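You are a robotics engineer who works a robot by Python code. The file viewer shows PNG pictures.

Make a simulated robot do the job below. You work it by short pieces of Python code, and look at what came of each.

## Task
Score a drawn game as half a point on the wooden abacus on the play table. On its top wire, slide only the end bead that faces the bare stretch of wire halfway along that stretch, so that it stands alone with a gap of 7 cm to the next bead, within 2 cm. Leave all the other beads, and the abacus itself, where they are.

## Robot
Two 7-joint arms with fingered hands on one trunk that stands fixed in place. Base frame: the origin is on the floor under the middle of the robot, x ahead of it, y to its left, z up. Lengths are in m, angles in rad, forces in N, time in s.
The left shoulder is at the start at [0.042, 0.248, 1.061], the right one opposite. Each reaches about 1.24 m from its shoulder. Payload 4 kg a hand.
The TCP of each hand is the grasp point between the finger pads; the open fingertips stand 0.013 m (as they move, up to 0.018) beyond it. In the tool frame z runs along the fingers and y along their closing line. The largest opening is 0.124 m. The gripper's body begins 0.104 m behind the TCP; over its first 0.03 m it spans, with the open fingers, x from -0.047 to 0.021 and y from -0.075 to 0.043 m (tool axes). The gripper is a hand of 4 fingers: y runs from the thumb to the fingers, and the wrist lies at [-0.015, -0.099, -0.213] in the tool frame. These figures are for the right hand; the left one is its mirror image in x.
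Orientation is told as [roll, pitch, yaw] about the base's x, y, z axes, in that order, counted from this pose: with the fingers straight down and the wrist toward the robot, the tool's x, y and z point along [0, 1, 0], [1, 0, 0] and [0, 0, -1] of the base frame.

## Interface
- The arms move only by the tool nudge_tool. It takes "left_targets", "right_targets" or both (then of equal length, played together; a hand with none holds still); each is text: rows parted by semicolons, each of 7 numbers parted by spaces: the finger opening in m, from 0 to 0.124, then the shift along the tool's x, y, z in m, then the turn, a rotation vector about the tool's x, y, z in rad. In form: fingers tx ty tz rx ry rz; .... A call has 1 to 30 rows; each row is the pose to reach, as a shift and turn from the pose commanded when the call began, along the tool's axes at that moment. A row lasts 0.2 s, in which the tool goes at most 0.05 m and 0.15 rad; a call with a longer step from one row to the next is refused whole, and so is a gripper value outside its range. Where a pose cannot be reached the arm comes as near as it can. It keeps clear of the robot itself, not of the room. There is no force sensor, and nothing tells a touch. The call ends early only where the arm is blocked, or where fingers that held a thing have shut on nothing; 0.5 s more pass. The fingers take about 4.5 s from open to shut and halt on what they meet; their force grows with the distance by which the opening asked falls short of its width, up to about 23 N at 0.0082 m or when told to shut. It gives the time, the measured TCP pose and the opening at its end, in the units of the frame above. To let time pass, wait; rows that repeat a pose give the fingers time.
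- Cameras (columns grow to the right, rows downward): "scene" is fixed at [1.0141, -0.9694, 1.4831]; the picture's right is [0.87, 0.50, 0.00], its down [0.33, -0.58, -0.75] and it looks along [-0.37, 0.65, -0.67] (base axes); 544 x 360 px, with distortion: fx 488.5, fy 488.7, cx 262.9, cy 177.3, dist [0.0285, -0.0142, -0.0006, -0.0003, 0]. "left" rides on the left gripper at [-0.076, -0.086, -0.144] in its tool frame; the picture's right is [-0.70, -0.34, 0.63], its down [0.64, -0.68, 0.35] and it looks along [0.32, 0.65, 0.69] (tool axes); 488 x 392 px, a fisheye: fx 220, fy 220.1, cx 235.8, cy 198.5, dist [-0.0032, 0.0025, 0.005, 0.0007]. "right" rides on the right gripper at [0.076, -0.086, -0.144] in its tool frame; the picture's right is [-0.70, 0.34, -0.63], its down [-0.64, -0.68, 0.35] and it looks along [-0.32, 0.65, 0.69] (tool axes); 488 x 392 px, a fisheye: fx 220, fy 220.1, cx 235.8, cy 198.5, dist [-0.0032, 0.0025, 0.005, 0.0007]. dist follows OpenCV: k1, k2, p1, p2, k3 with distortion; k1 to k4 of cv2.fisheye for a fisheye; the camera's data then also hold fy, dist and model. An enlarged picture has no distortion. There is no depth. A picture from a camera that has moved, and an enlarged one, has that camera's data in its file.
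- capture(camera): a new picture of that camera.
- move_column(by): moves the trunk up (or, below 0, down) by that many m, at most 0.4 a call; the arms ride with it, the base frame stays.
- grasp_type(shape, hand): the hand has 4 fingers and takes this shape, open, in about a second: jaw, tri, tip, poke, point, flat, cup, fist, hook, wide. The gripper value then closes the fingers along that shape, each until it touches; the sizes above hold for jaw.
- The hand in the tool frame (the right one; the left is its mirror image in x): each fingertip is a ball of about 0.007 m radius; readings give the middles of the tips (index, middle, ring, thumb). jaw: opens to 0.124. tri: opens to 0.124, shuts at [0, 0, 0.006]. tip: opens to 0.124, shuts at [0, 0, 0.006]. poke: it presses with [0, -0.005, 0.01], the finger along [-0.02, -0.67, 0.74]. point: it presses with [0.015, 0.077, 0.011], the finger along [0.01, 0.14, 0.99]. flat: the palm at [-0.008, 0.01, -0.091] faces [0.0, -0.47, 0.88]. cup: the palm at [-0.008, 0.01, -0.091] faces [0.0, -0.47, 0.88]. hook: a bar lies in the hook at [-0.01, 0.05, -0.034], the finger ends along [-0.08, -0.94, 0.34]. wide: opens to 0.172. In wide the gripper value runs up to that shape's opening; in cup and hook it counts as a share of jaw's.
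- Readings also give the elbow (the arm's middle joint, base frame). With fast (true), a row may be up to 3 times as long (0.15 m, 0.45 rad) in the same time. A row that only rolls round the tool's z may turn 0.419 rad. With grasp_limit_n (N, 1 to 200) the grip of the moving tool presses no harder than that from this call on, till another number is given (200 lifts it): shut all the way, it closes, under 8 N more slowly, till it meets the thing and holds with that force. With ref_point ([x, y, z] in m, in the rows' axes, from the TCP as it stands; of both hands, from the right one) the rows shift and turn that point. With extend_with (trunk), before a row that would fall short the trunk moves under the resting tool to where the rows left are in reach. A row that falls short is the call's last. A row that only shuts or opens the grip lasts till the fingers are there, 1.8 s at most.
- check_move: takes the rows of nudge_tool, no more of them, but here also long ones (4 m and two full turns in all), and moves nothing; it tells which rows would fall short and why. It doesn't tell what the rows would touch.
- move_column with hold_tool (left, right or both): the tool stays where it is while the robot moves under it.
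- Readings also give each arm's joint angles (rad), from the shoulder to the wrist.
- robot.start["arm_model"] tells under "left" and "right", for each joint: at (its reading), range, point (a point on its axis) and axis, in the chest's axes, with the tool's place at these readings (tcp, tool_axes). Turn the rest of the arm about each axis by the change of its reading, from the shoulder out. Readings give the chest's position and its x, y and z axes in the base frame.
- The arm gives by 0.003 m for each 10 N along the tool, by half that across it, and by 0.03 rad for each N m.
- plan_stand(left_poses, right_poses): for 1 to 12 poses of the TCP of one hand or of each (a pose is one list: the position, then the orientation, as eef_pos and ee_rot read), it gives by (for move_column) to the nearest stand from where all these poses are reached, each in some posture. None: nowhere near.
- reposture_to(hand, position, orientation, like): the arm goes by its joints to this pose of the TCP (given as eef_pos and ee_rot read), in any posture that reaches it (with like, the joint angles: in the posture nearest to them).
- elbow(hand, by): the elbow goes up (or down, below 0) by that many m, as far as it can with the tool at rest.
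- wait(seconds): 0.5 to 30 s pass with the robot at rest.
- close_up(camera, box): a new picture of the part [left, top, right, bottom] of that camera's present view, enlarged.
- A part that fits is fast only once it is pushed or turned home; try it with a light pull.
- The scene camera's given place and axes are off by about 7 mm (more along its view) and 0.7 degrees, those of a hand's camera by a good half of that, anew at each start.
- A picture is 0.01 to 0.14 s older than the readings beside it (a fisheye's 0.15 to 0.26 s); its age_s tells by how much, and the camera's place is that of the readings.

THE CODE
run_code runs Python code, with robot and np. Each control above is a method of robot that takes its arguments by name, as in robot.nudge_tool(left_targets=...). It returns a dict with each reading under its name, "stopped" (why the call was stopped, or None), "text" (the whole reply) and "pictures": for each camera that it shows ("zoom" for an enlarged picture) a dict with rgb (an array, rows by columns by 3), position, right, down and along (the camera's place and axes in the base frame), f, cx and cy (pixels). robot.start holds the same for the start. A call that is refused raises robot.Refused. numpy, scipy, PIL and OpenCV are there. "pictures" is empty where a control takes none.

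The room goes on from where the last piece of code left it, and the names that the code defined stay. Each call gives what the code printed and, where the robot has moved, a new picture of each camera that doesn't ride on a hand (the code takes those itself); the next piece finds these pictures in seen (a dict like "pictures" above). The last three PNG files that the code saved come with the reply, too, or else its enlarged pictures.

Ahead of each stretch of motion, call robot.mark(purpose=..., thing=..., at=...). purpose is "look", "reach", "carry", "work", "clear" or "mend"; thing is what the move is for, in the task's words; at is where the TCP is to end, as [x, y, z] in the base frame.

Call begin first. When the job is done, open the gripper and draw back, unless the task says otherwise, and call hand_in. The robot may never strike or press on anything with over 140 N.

Request:
begin()

```text
The code runs in /workdir/runs/start0.
time_s: 0.0
left_eef_pos: [0.8208, -0.0545, 0.9984]
left_ee_rot: [-0.003, 0.0, 0.0]
left_gripper_width: 0.1238
left_shape: jaw
left_fingertips: [[-0.0079, 0.0683, 0.0052], [0.0085, 0.0693, 0.0048], [0.0261, 0.0697, 0.0003], [-0.0008, -0.0689, 0.0009]]
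left_joint angles: [1.602, 0.278, -1.108, 1.574, 0.829, -1.728, 1.058]
left_elbow: [0.5492, 0.3622, 1.0189]
right_eef_pos: [0.5134, -0.5469, 1.0224]
right_ee_rot: [-0.001, 0.0, 0.0]
right_gripper_width: 0.1239
right_shape: jaw
right_fingertips: [[0.0088, 0.0695, 0.005], [-0.0096, 0.0692, 0.0053], [-0.0252, 0.0699, 0.0003], [0.0003, -0.0691, 0.0011]]
right_joint angles: [0.621, 2.082, -0.393, 2.194, 1.719, -0.824, 0.508]
right_elbow: [-0.0396, -0.7086, 1.2923]
trunk travel left (down, up): [-0.225, 0.253]
chest position: [-0.0013, 0.0043, 1.0678]
chest axes: [[0.9887, -0.0009, -0.1501], [0.0003, 1.0, -0.004], [0.1501, 0.0039, 0.9887]]
at 0 s; pictures: scene
```

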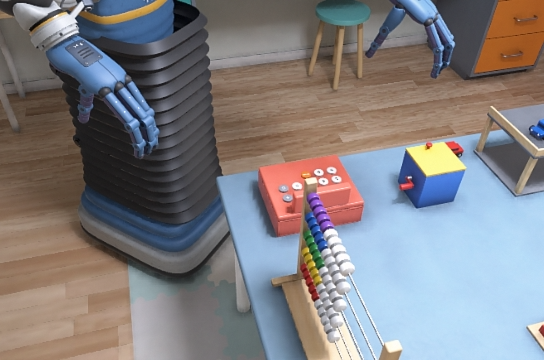

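```python
from PIL import Image
import json
print(robot.start.keys())
print(robot.start['arm_model'])
def save(p,name,s=1):
    im=Image.fromarray(p['rgb'])
    if s!=1: im=im.resize((int(im.width*s),int(im.height*s)),Image.LANCZOS)
    im.save(name)
def info(p): print({k:(v if k!='rgb' else v.shape) for k,v in p.items()})
S0=robot.capture(camera='scene')['pictures']['scene']; info(S0)
L0=robot.capture(camera='left')['pictures']['left']; info(L0)
R0=robot.capture(camera='right')['pictures']['right']; info(R0)
save(S0,'s0.png',2);save(L0,'l0.png',2);save(R0,'r0.png',2)
```

```text
dict_keys(['stopped', 'text', 'time_s', 'left_eef_pos', 'left_ee_rot', 'left_gripper_width', 'left_shape', 'left_fingertips', 'left_joint angles', 'left_elbow', 'right_eef_pos', 'right_ee_rot', 'right_gripper_width', 'right_shape', 'right_fingertips', 'right_joint angles', 'right_elbow', 'trunk travel left (down, up)', 'chest position', 'chest axes', 'pictures', 'arm_model'])
{'left': {'at': [1.60186, 0.27786, -1.10794, 1.57394, 0.82921, -1.72753, 1.05715], 'range': [[-1.15192, 2.96706], [-0.40143, 2.56563], [-2.56563, 2.56563], [0.03491, 2.51327], [-2.86234, 2.86234], [-2.00713, 2.00713], [-3.00197, 3.00197]], 'point': [[0.0431, 0.1585, 0.0016], [0.043, 0.2438, 0.0019], [0.193, 0.2867, 0.0063], [0.5513, 0.3552, 0.0329], [0.6219, 0.2326, 0.103], [0.6971, -0.0491, 0.2498], [0.7363, -0.0488, 0.2112]], 'axis': [[0.0006, -1.0, -0.004], [-0.0279, -0.004, 0.9996], [-0.9611, -0.2748, -0.0279], [0.1477, -0.4257, -0.8927], [-0.2304, 0.863, -0.4496], [-0.6095, -0.4882, -0.6246], [-0.7133, -0.0061, 0.7008]], 'slides': [False, False, False, False, False, False, False], 'tcp': [0.8266, -0.0625, 0.0535], 'tool_axes': [[-0.0018, 1.0, 0.0068], [0.989, 0.0008, 0.1479], [0.1479, 0.007, -0.989]]}, 'right': {'at':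 [0.62116, 2.08288, -0.39183, 2.19388, 1.71845, -0.82292, 0.50737], 'range': [[-1.15192, 2.96706], [-0.40143, 2.56563], [-2.56563, 2.56563], [0.03491, 2.51327], [-2.86234, 2.86234], [-2.00713, 2.00713], [-3.00197, 3.00197]], 'point': [[0.0433, -0.167, 0.0003], [0.0433, -0.2523, -0.0001], [-0.0009, -0.3886, 0.0617], [-0.0694, -0.7134, 0.2154], [0.0858, -0.6884, 0.2301], [0.3906, -0.5718, 0.2246], [0.4298, -0.5715, 0.186]], 'axis': [[0.0006, -1.0, -0.004], [-0.815, 0.0018, -0.5795], [-0.2834, -0.8735, 0.3958], [-0.1559, 0.4492, 0.8797], [0.9338, 0.3574, -0.0171], [0.3415, -0.876, 0.3405], [0.7133, 0.0056, -0.7009]], 'slides': [False, False, False, False, False, False, False], 'tcp': [0.5201, -0.5553, 0.0285], 'tool_axes': [[-0.0011, 1.0, 0.0069], [0.989, 0.0, 0.1478], [0.1478, 0.007, -0.989]]}}
{'position': array([ 1.0141, -0.9694,  1.4831]), 'right': array([0.8665, 0.4991, 0.    ]), 'down': array([ 0.3323, -0.5769, -0.7461]), 'along': array([-0.3724,  0.6465, -0.6658]), 'f': 488.5, 'cx': 262.9, 'cy': 177.3, 'fy': 488.7, 'dist': array([ 0.0285, -0.0142, -0.0006, -0.0003,  0.    ]), 'model': 'radial', 'age_s': 0.091, 'rgb': (360, 544, 3)}
{'position': array([ 0.7357, -0.1311,  1.1416]), 'right': array([-0.3355, -0.6982, -0.6325]), 'down': array([-0.6817,  0.6432, -0.3484]), 'along': array([ 0.6501,  0.3143, -0.6919]), 'f': 220.0, 'cx': 235.8, 'cy': 198.5, 'fy': 220.1, 'dist': array([-0.0032,  0.0025,  0.005 ,  0.0007]), 'model': 'fisheye', 'age_s': 0.241, 'rgb': (392, 488, 3)}
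{'position': array([ 0.428 , -0.4712,  1.1666]), 'right': array([ 0.3365, -0.6955,  0.6349]), 'down': array([-0.681 , -0.6453, -0.3461]), 'along': array([ 0.6505, -0.3159, -0.6907]), 'f': 220.0, 'cx': 235.8, 'cy': 198.5, 'fy': 220.1, 'dist': array([-0.0032,  0.0025,  0.005 ,  0.0007]), 'model': 'fisheye', 'age_s': 0.244, 'rgb': (392, 488, 3)}
at 0 s; pictures: s0.png, l0.png, r0.png
```

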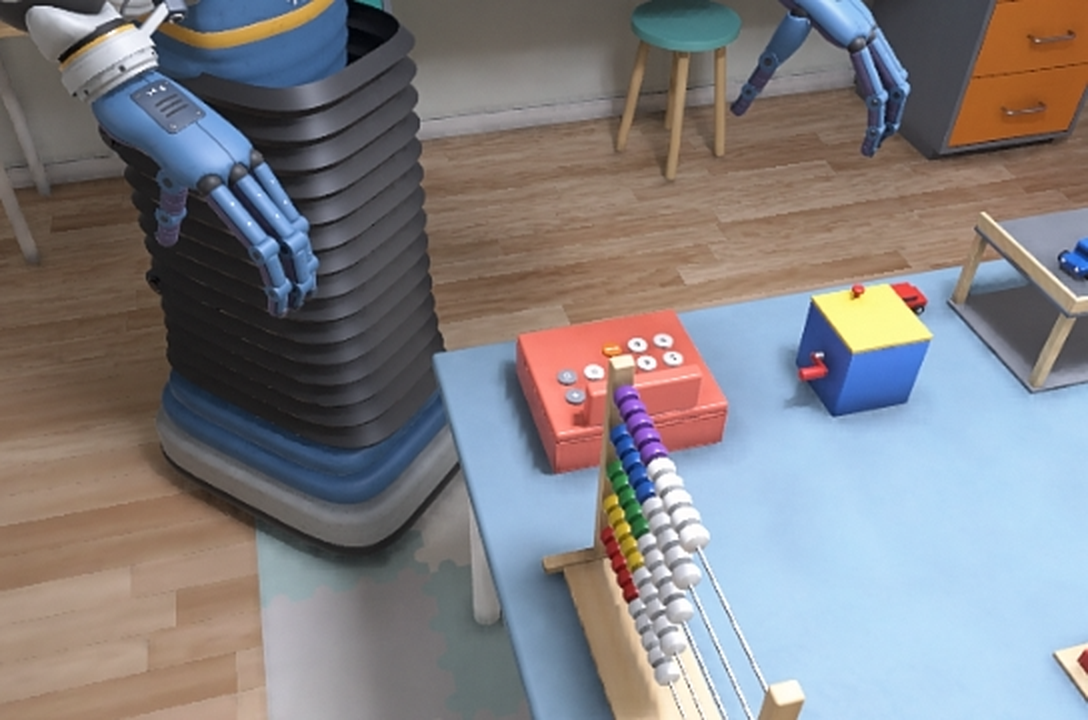

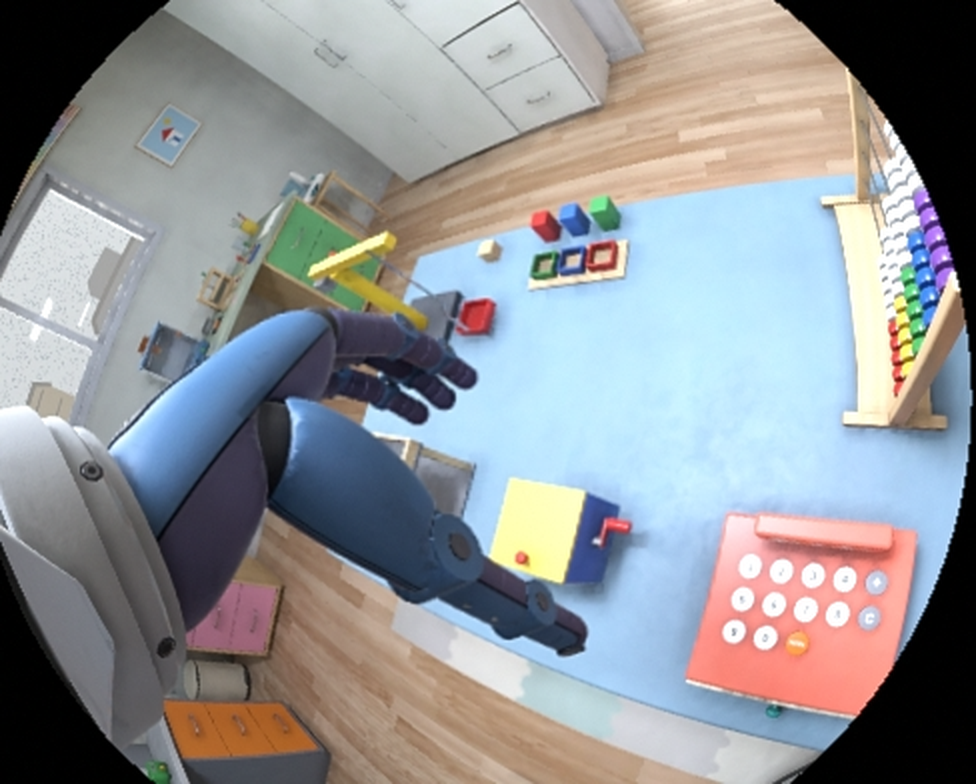

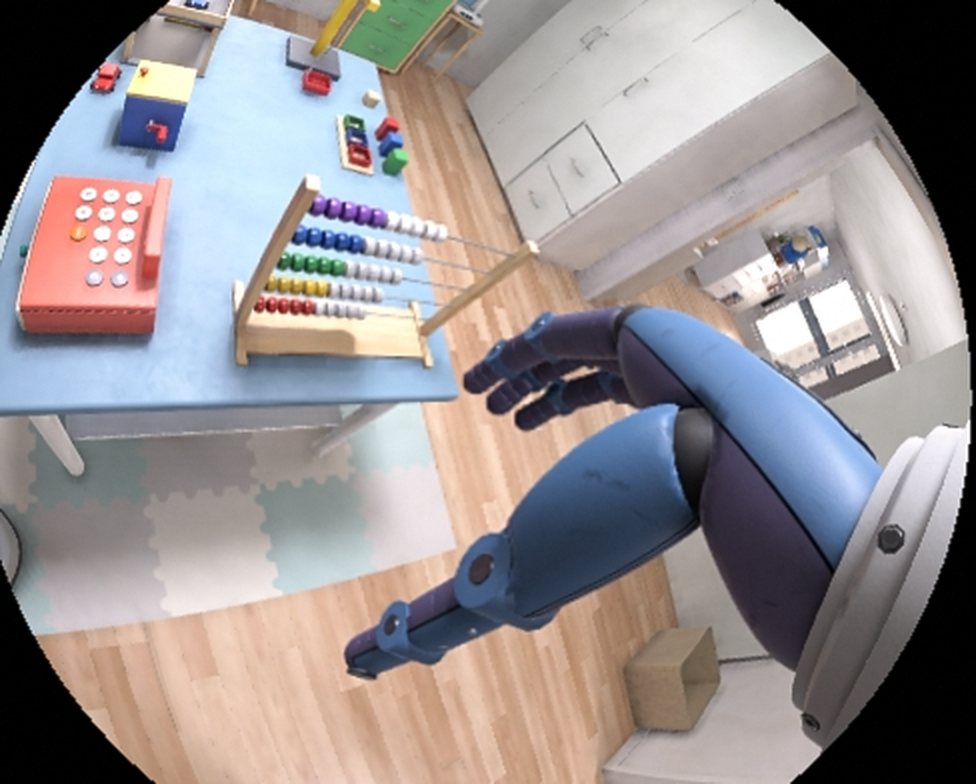

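```python
Z1=robot.close_up(camera='scene',box=[270,165,430,360])['pictures']['zoom']; info(Z1)
Z2=robot.close_up(camera='right',box=[135,70,285,170])['pictures']['zoom']; info(Z2)
Z3=robot.close_up(camera='left',box=[390,20,488,220])['pictures']['zoom']; info(Z3)
save(Z1,'z1.png');save(Z2,'z2.png');save(Z3,'z3.png')
```

```text
{'position': array([ 1.0141, -0.9694,  1.4831]), 'right': array([0.8665, 0.4991, 0.    ]), 'down': array([ 0.3323, -0.5769, -0.7461]), 'along': array([-0.3724,  0.6465, -0.6658]), 'f': 900.6, 'cx': 111.7, 'cy': 22.5, 'age_s': 0.091, 'rgb': (358, 544, 3)}
{'position': array([ 0.428 , -0.4712,  1.1666]), 'right': array([ 0.3365, -0.6955,  0.6349]), 'down': array([-0.681 , -0.6453, -0.3461]), 'along': array([ 0.6505, -0.3159, -0.6907]), 'f': 591.8, 'cx': 335.1, 'cy': 496.1, 'age_s': 0.244, 'rgb': (488, 488, 3)}
{'position': array([ 0.7357, -0.1311,  1.1416]), 'right': array([-0.3355, -0.6982, -0.6325]), 'down': array([-0.6817,  0.6432, -0.3484]), 'along': array([ 0.6501,  0.3143, -0.6919]), 'f': 113.8, 'cx': 243.8, 'cy': 243.8, 'age_s': 0.241, 'rgb': (488, 488, 3)}
at 0 s; pictures: z1.png, z2.png, z3.png
```

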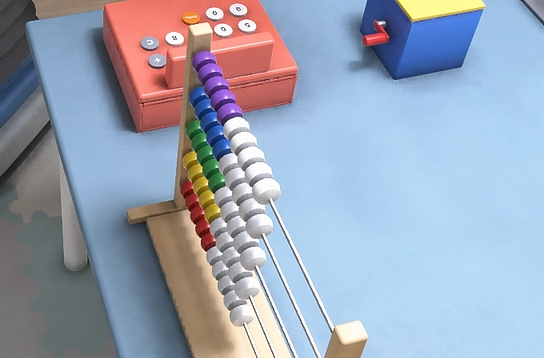

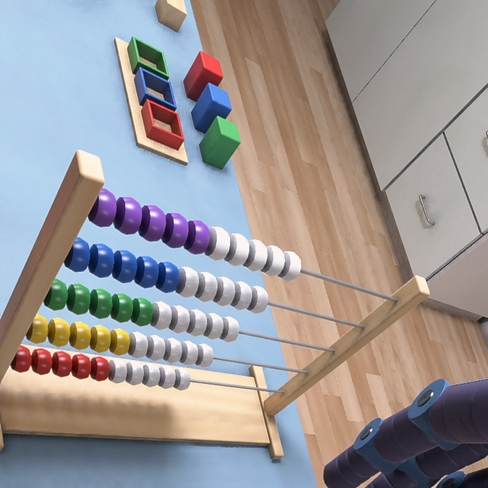

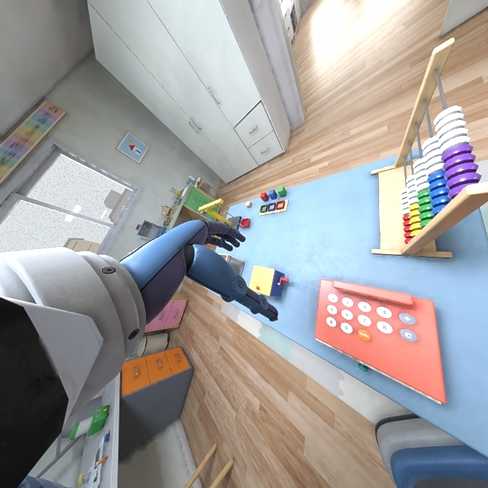

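```python
Z4=robot.close_up(camera='scene',box=[315,250,425,360])['pictures']['zoom']; info(Z4)
Z5=robot.close_up(camera='right',box=[205,95,275,145])['pictures']['zoom']; info(Z5)
Z6=robot.close_up(camera='right',box=[140,75,210,135])['pictures']['zoom']; info(Z6)
save(Z4,'z4.png',2);save(Z5,'z5.png',2);save(Z6,'z6.png',2)
```

```text
{'position': array([ 1.0141, -0.9694,  1.4831]), 'right': array([0.8665, 0.4991, 0.    ]), 'down': array([ 0.3323, -0.5769, -0.7461]), 'along': array([-0.3724,  0.6465, -0.6658]), 'f': 1598.2, 'cx': -77.5, 'cy': -237.2, 'age_s': 0.091, 'rgb': (358, 544, 3)}
{'position': array([ 0.428 , -0.4712,  1.1666]), 'right': array([ 0.3365, -0.6955,  0.6349]), 'down': array([-0.681 , -0.6453, -0.3461]), 'along': array([ 0.6505, -0.3159, -0.6907]), 'f': 1402.7, 'cx': 214.0, 'cy': 778.8, 'age_s': 0.244, 'rgb': (488, 488, 3)}
{'position': array([ 0.428 , -0.4712,  1.1666]), 'right': array([ 0.3365, -0.6955,  0.6349]), 'down': array([-0.681 , -0.6453, -0.3461]), 'along': array([ 0.6505, -0.3159, -0.6907]), 'f': 1201.4, 'cx': 633.4, 'cy': 831.2, 'age_s': 0.244, 'rgb': (488, 488, 3)}
at 0 s; pictures: z4.png, z5.png, z6.png
```

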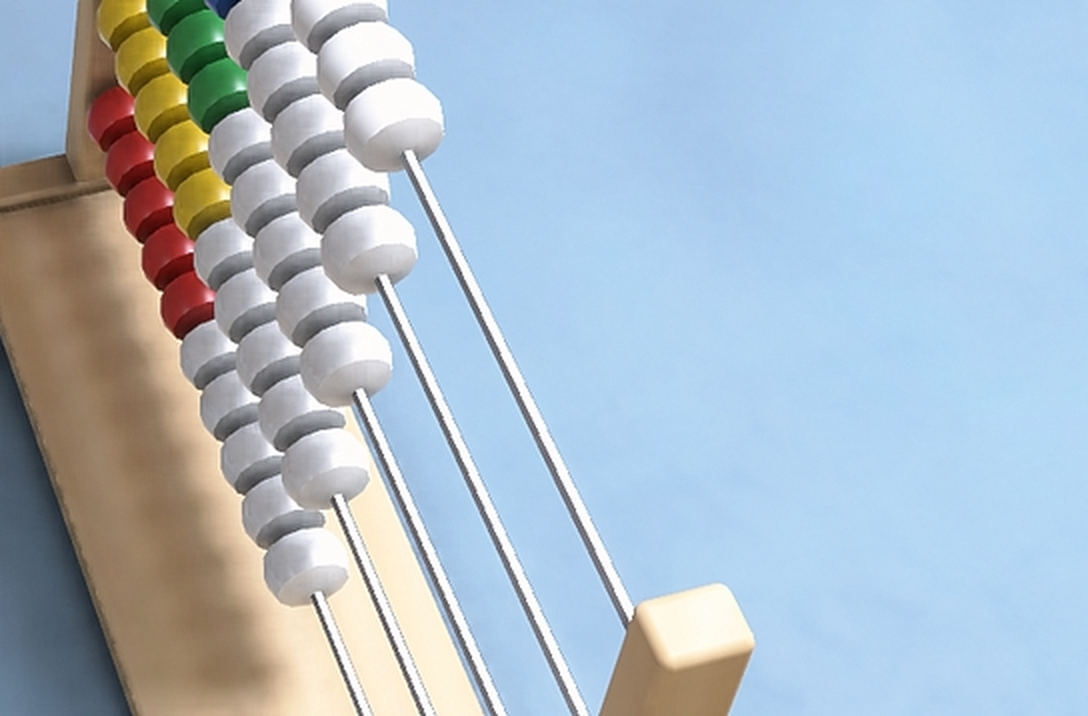

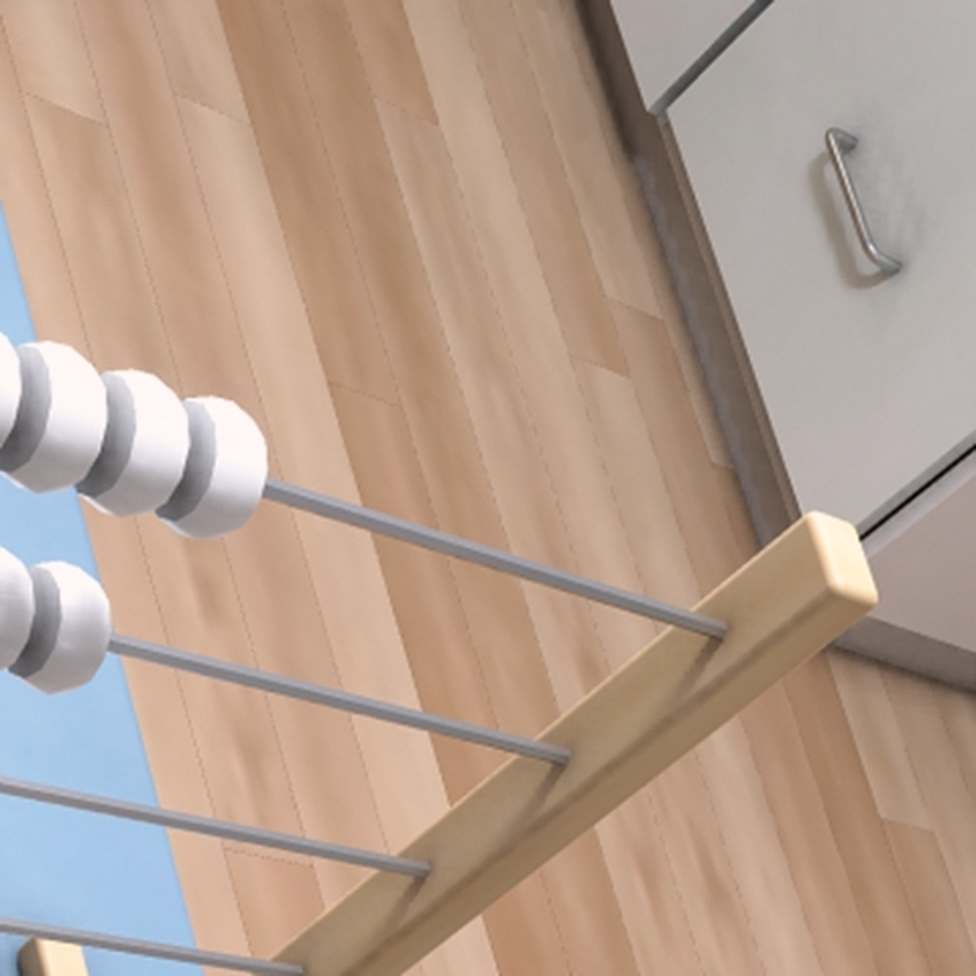

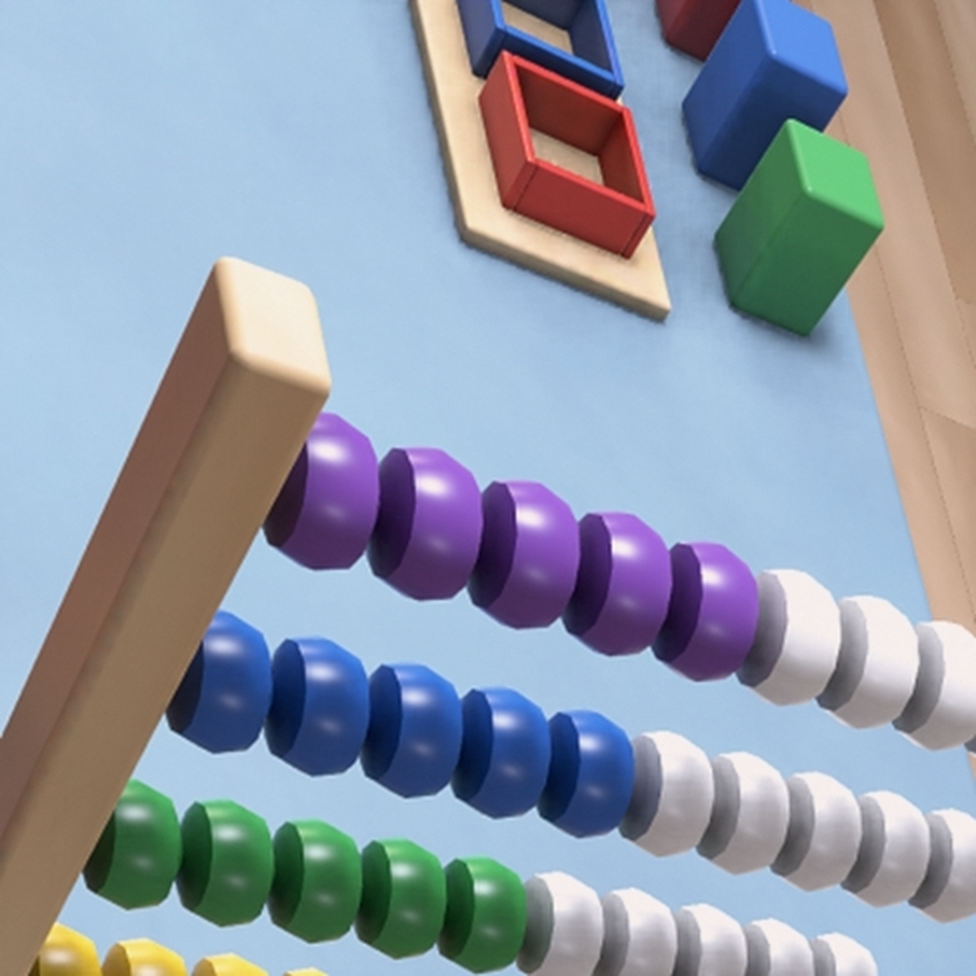

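```python
Z7=robot.close_up(camera='scene',box=[280,170,380,280])['pictures']['zoom']; info(Z7)
save(Z7,'z7.png',2);save(Z2,'z2.png',2)
Image.fromarray(Z3['rgb'][20:280,350:488]).resize((138*4,260*4),Image.LANCZOS).save('z3c.png')
```

```text
{'position': array([ 1.0141, -0.9694,  1.4831]), 'right': array([0.8665, 0.4991, 0.    ]), 'down': array([ 0.3323, -0.5769, -0.7461]), 'along': array([-0.3724,  0.6465, -0.6658]), 'f': 1593.4, 'cx': 53.3, 'cy': 23.6, 'age_s': 0.091, 'rgb': (358, 544, 3)}
at 0 s; pictures: z7.png, z2.png, z3c.png
```

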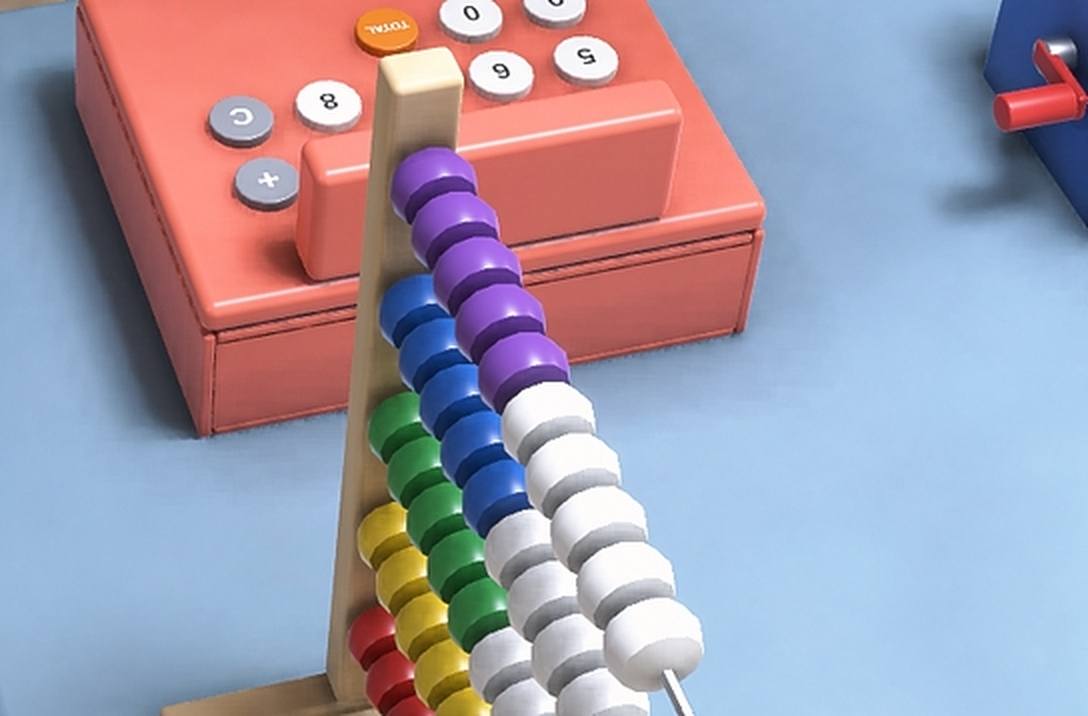

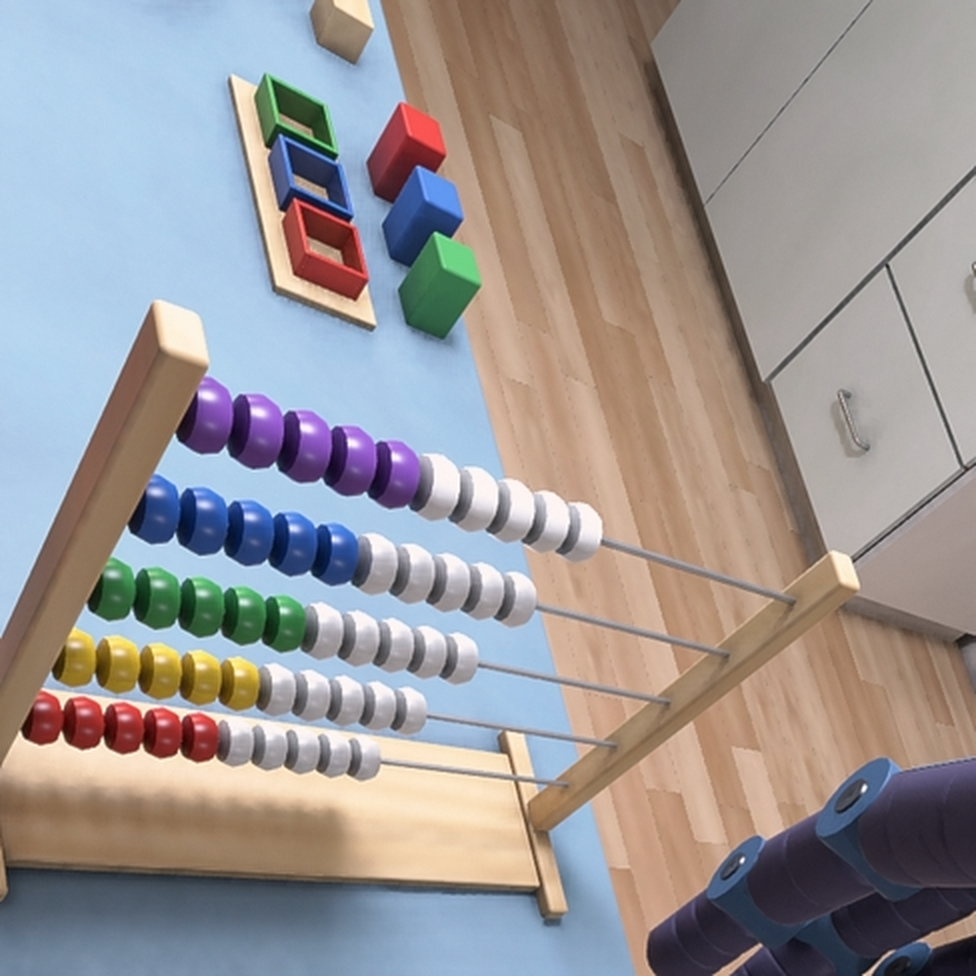

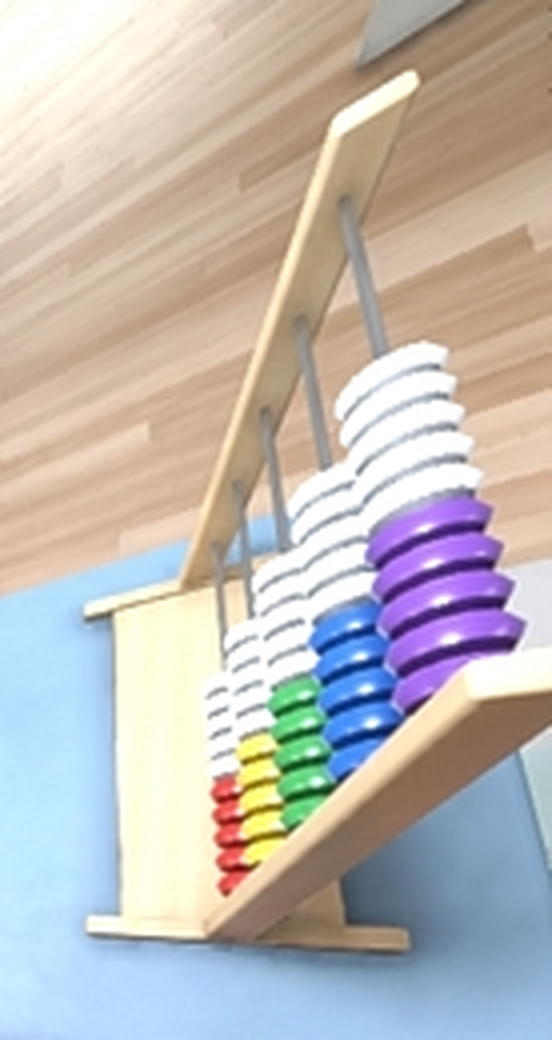

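```python
import cv2
from scipy.spatial.transform import Rotation as Rot
from scipy.optimize import least_squares
np.set_printoptions(precision=4,suppress=True)
def ray(p,u,v,s=1):
    u=(u+.5)/s-.5; v=(v+.5)/s-.5
    K=np.array([[p['f'],0,p['cx']],[0,p.get('fy',p['f']),p['cy']],[0,0,1]])
    if p.get('model')=='fisheye':
        x,y=cv2.fisheye.undistortPoints(np.array([[[u,v]]],float),K,np.array(p['dist'],float))[0,0]
    elif p.get('model')=='radial':
        x,y=cv2.undistortPoints(np.array([[[u,v]]],float),K,np.array(p['dist'],float))[0,0]
    else: x=(u-p['cx'])/p['f'];y=(v-p['cy'])/p['f']
    d=p['right']*x+p['down']*y+p['along']
    return np.array(p['position']),d/np.linalg.norm(d)
def proj(p,X,s=1):
    X=np.atleast_2d(X)-p['position']
    c=np.stack([X@p['right'],X@p['down'],X@p['along']],1)
    K=np.array([[p['f'],0,p['cx']],[0,p.get('fy',p['f']),p['cy']],[0,0,1]])
    if p.get('model')=='fisheye':
        uv=cv2.fisheye.projectPoints(c[None].astype(float),np.zeros(3),np.zeros(3),K,np.array(p['dist'],float))[0][0]
    elif p.get('model')=='radial':
        uv=cv2.projectPoints(c.astype(float),np.zeros(3),np.zeros(3),K,np.array(p['dist'],float))[0][:,0]
    else: uv=c[:,:2]/c[:,2:]*p['f']+[p['cx'],p['cy']]
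    return (uv+.5)*s-.5
def tri(rs):
    A=np.zeros((3,3));b=np.zeros(3)
    for o,d in rs:
        M=np.eye(3)-np.outer(d,d);A+=M;b+=M@o
    X=np.linalg.solve(A,b)
    return X,[float(np.round(np.linalg.norm(np.cross(X-o,d))*1000,1)) for o,d in rs]
def z3(U,V): return ray(Z3,U+350*4,V+20*4,4)
obs={
'postFarTop':[ray(Z4,695,624,2),ray(Z5,842,559,2),z3(375,100)],
'postNearTop':[ray(Z7,420,68,2),ray(Z6,272,322,2)],
'bead10':[ray(Z4,393,125,2),ray(Z5,210,467,2)],
'bead1':[ray(Z7,434,187,2),ray(Z6,319,492,2)],
'bead5':[ray(Z7,524,374,2),ray(Z6,704,611,2)],
'b2_10':[ray(Z4,369,249,2),ray(Z5,56,627,2)],
'b3_10':[ray(Z4,346,364,2),ray(Z2,456,658,2)],
'b4_10':[ray(Z4,325,469,2),ray(Z2,408,711,2)],
'b5_10':[ray(Z4,305,567,2),ray(Z2,362,758,2)],
'wireEnd':[ray(Z5,724,631,2),z3(346,201)],
'wireEnd2':[ray(Z5,567,757,2),z3(302,318)],
'wireEnd5':[ray(Z2,567,784,2),z3(215,543)],
}
P={}
for k,v in obs.items():
    P[k],e=tri(v);print(k,P[k],e)
```

```text
postFarTop [ 1.0038 -0.5844  0.8775] [8.6, 2.0, 9.8]
postNearTop [ 0.7589 -0.3486  0.8831] [1.3, 1.3]
bead10 [ 0.8879 -0.4783  0.8519] [1.9, 1.9]
bead1 [ 0.7716 -0.3615  0.8532] [1.1, 1.1]
bead5 [ 0.8232 -0.4133  0.8528] [1.4, 1.4]
b2_10 [ 0.8876 -0.478   0.8002] [2.0, 2.0]
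b3_10 [ 0.8874 -0.4775  0.7485] [2.6, 2.6]
b4_10 [ 0.8871 -0.4782  0.6981] [2.6, 2.6]
b5_10 [ 0.8867 -0.4779  0.6461] [3.0, 3.0]
wireEnd [ 1.0112 -0.5838  0.8406] [0.1, 0.1]
wireEnd2 [ 1.0105 -0.5837  0.7886] [0.9, 0.9]
wireEnd5 [ 1.0102 -0.5829  0.6312] [2.4, 2.4]
at 0 s; pictures: none, as the robot has not moved
```

```python
RT0=np.array([[0,1,0],[1,0,0],[0,0,-1.]]).T
def Rm(rpy): return Rot.from_euler('xyz',rpy).as_matrix()@RT0
cmd={'p':np.array(robot.start['right_eef_pos'],float),'R':Rm(robot.start['right_ee_rot']),'g':0.124}
def rows_for(poses):
    out=[]
    for g,p,R in poses:
        t=cmd['R'].T@(np.array(p)-cmd['p']); r=Rot.from_matrix(cmd['R'].T@R).as_rotvec()
        out.append(' '.join('%.5f'%x for x in [g,*t,*r]))
    return '; '.join(out)
def line(p1,R1,g1,n):
    p0,R0_,g0=cmd['p'],cmd['R'],cmd['g']
    rv=Rot.from_matrix(R0_.T@R1).as_rotvec(); out=[]
    for i in range(1,n+1):
        s=.5-.5*np.cos(np.pi*i/n)
        out.append((g0+(g1-g0)*i/n,p0+(np.array(p1)-p0)*s,R0_@Rot.from_rotvec(rv*s).as_matrix()))
    return out
def show(r):
    for k in ['stopped','time_s','right_eef_pos','right_ee_rot','right_gripper_width','right_shape','right_fingertips','right_joint angles','right_elbow','chest position']: print(k,r.get(k))
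def go(poses,**kw):
    r=robot.nudge_tool(right_targets=rows_for(poses),**kw)
    cmd['g'],cmd['p'],cmd['R']=poses[-1][0],np.array(poses[-1][1]),poses[-1][2]
    show(r); return r
w=P['bead10']-P['bead1'];w[2]=0;print(np.linalg.norm(w)/9);w/=np.linalg.norm(w)
yaw=np.arctan2(w[1],w[0])+np.pi/2;print(w,yaw)
B=np.array([0.890,-0.478,0.849])
Rg=Rm([0,0,yaw])
pl=line(B+[0,0,0.07],Rg,0.06,14)+[(0.06,B+[0,0,.035],Rg),(0.06,B+[0,0,.005],Rg),(0.06,B+[0,0,.005]+w*.035,Rg),(0.06,B+[0,0,.005]+w*.07,Rg),(0.06,B+[0,0,.12]+w*.07,Rg)]
print(robot.check_move(right_targets=rows_for(pl))['text'])
```

```text
0.018315906467778514
[ 0.7056 -0.7086  0.    ] 0.7833219193898537
every row is in reach
right fingertips at the last pose, as now bent (base frame): [[0.984, -0.475, 0.964], [0.996, -0.487, 0.964], [1.009, -0.498, 0.969], [0.892, -0.578, 0.968]]
at 0 s; pictures: scene
```

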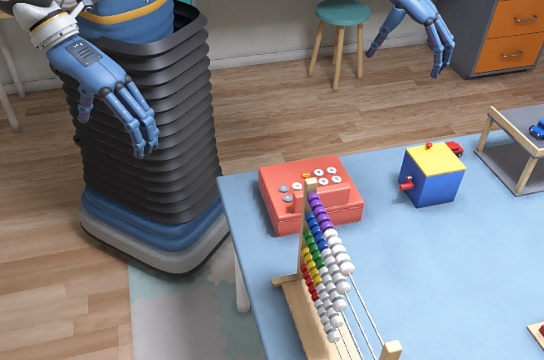

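```python
H=B+[0,0,0.065]+w*0.002
robot.mark(purpose='reach',thing='end bead on the top wire of the abacus',at=H.tolist())
r=robot.grasp_type(shape='tip',hand='right');show(r)
r=go(line(H,Rg,0.055,14))
S1=robot.capture(camera='scene')['pictures']['scene']
R1=robot.capture(camera='right')['pictures']['right']
Z8=robot.close_up(camera='scene',box=[270,165,430,360])['pictures']['zoom']
save(R1,'r1.png',2);save(Z8,'z8.png',2);r1=r
```

```text
stopped None
time_s 0.9
right_eef_pos [0.5139, -0.5467, 1.0222]
right_ee_rot [-0.001, -0.002, -0.002]
right_gripper_width 0.1232
right_shape tip
right_fingertips [[-0.0001, 0.0689, 0.0044], [-0.0083, -0.0073, -0.0542], [-0.0242, -0.0113, -0.0639], [0.0003, -0.0691, 0.0011]]
right_joint angles [0.62, 2.084, -0.391, 2.196, 1.716, -0.822, 0.511]
right_elbow [-0.0365, -0.7092, 1.2927]
chest position [-0.0012, 0.004, 1.0678]
stopped None
time_s 5.1
right_eef_pos [0.8916, -0.4807, 0.913]
right_ee_rot [-0.005, -0.004, 0.78]
right_gripper_width 0.0568
right_shape tip
right_fingertips [[-0.0002, 0.0342, 0.0054], [-0.0093, -0.007, -0.0568], [-0.0239, -0.0102, -0.0668], [0.0008, -0.0365, 0.0054]]
right_joint angles [-0.894, 2.279, 0.78, 1.25, 2.484, -0.829, -0.808]
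right_elbow [0.3654, -0.6261, 1.2169]
chest position [0.0002, 0.0037, 1.067]
at 5 s; pictures: scene, r1.png, z8.png
```

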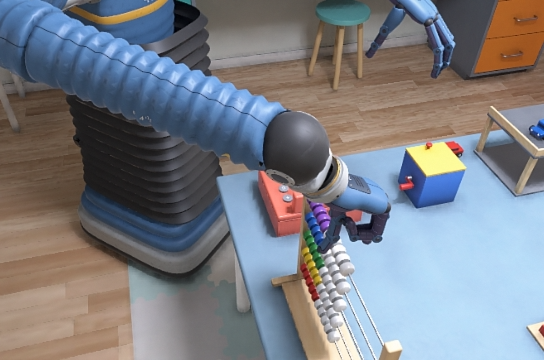

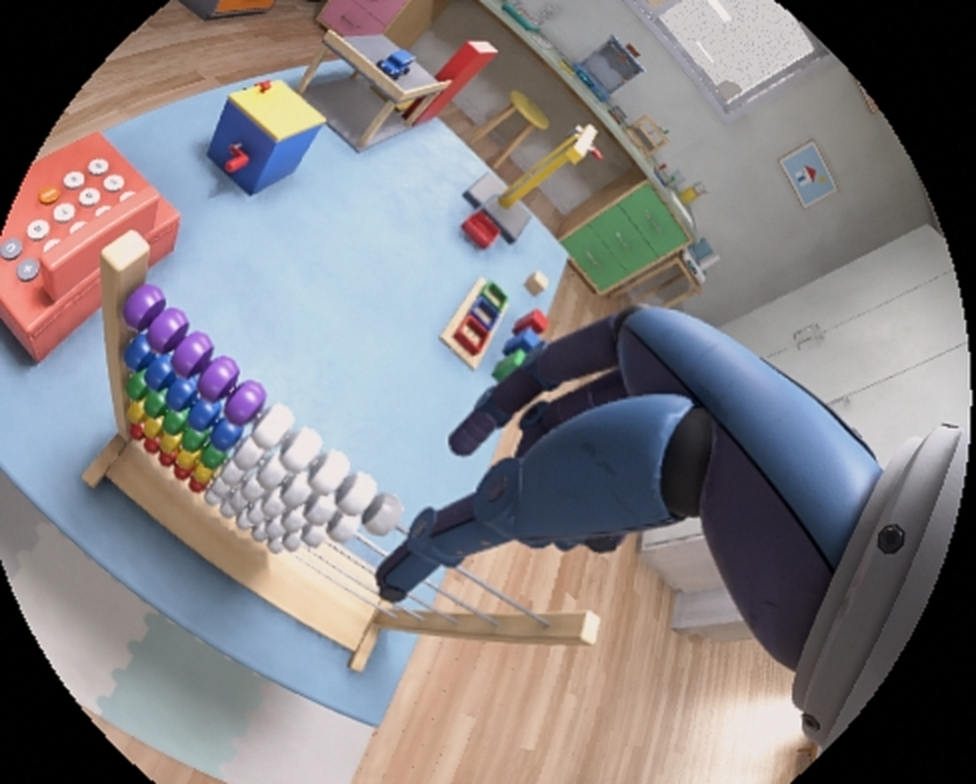

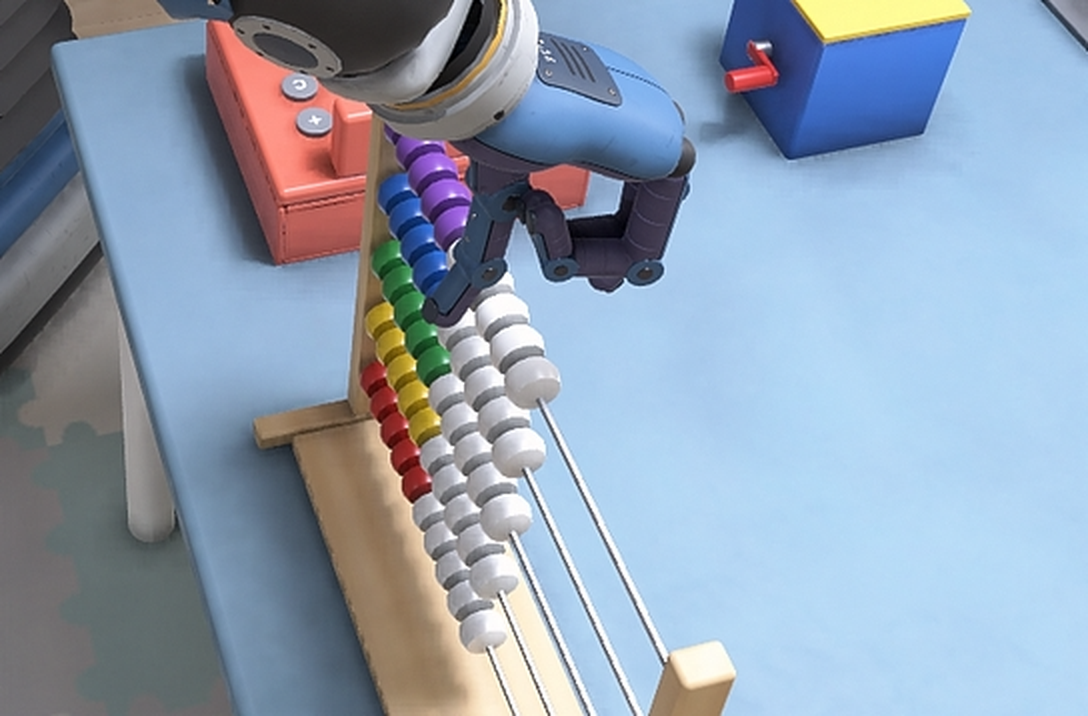

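```python
Y1=robot.close_up(camera='right',box=[150,200,260,310])['pictures']['zoom']
Y2=robot.close_up(camera='right',box=[40,110,160,250])['pictures']['zoom']
Y3=robot.close_up(camera='right',box=[170,250,305,345])['pictures']['zoom']
for i,y in enumerate([Y1,Y2,Y3]): info(y);save(y,'y%d.png'%(i+1),2)
def tips(r): return np.array(r['right_eef_pos'])+np.array(r['right_fingertips'])@Rm(r['right_ee_rot']).T
print(proj(Y1,tips(r1),2),proj(Y1,P['bead10'],2),proj(Z8,tips(r1),2))
```

```text
{'position': array([ 0.7778, -0.4877,  1.0578]), 'right': array([ 0.725 , -0.2587,  0.6383]), 'down': array([-0.0281, -0.9371, -0.3479]), 'along': array([ 0.6882,  0.2343, -0.6866]), 'f': 837.4, 'cx': 383.1, 'cy': -6.0, 'age_s': 0.245, 'rgb': (488, 488, 3)}
{'position': array([ 0.7778, -0.4877,  1.0578]), 'right': array([ 0.725 , -0.2587,  0.6383]), 'down': array([-0.0281, -0.9371, -0.3479]), 'along': array([ 0.6882,  0.2343, -0.6866]), 'f': 499.3, 'cx': 667.6, 'cy': 311.7, 'age_s': 0.245, 'rgb': (488, 488, 3)}
{'position': array([ 0.7778, -0.4877,  1.0578]), 'right': array([ 0.725 , -0.2587,  0.6383]), 'down': array([-0.0281, -0.9371, -0.3479]), 'along': array([ 0.6882,  0.2343, -0.6866]), 'f': 647.7, 'cx': 237.2, 'cy': -98.7, 'age_s': 0.245, 'rgb': (488, 488, 3)}
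[[ 737.9954  146.316 ]
 [1109.8772  370.4644]
 [1313.9418  484.2607]
 [ 472.1861  691.9524]] [[354.0179 444.3586]] [[633.8344 287.713 ]
 [568.5591 219.9453]
 [579.1352 230.9393]
 [473.404  319.998 ]]
at 5 s; pictures: y1.png, y2.png, y3.png
```

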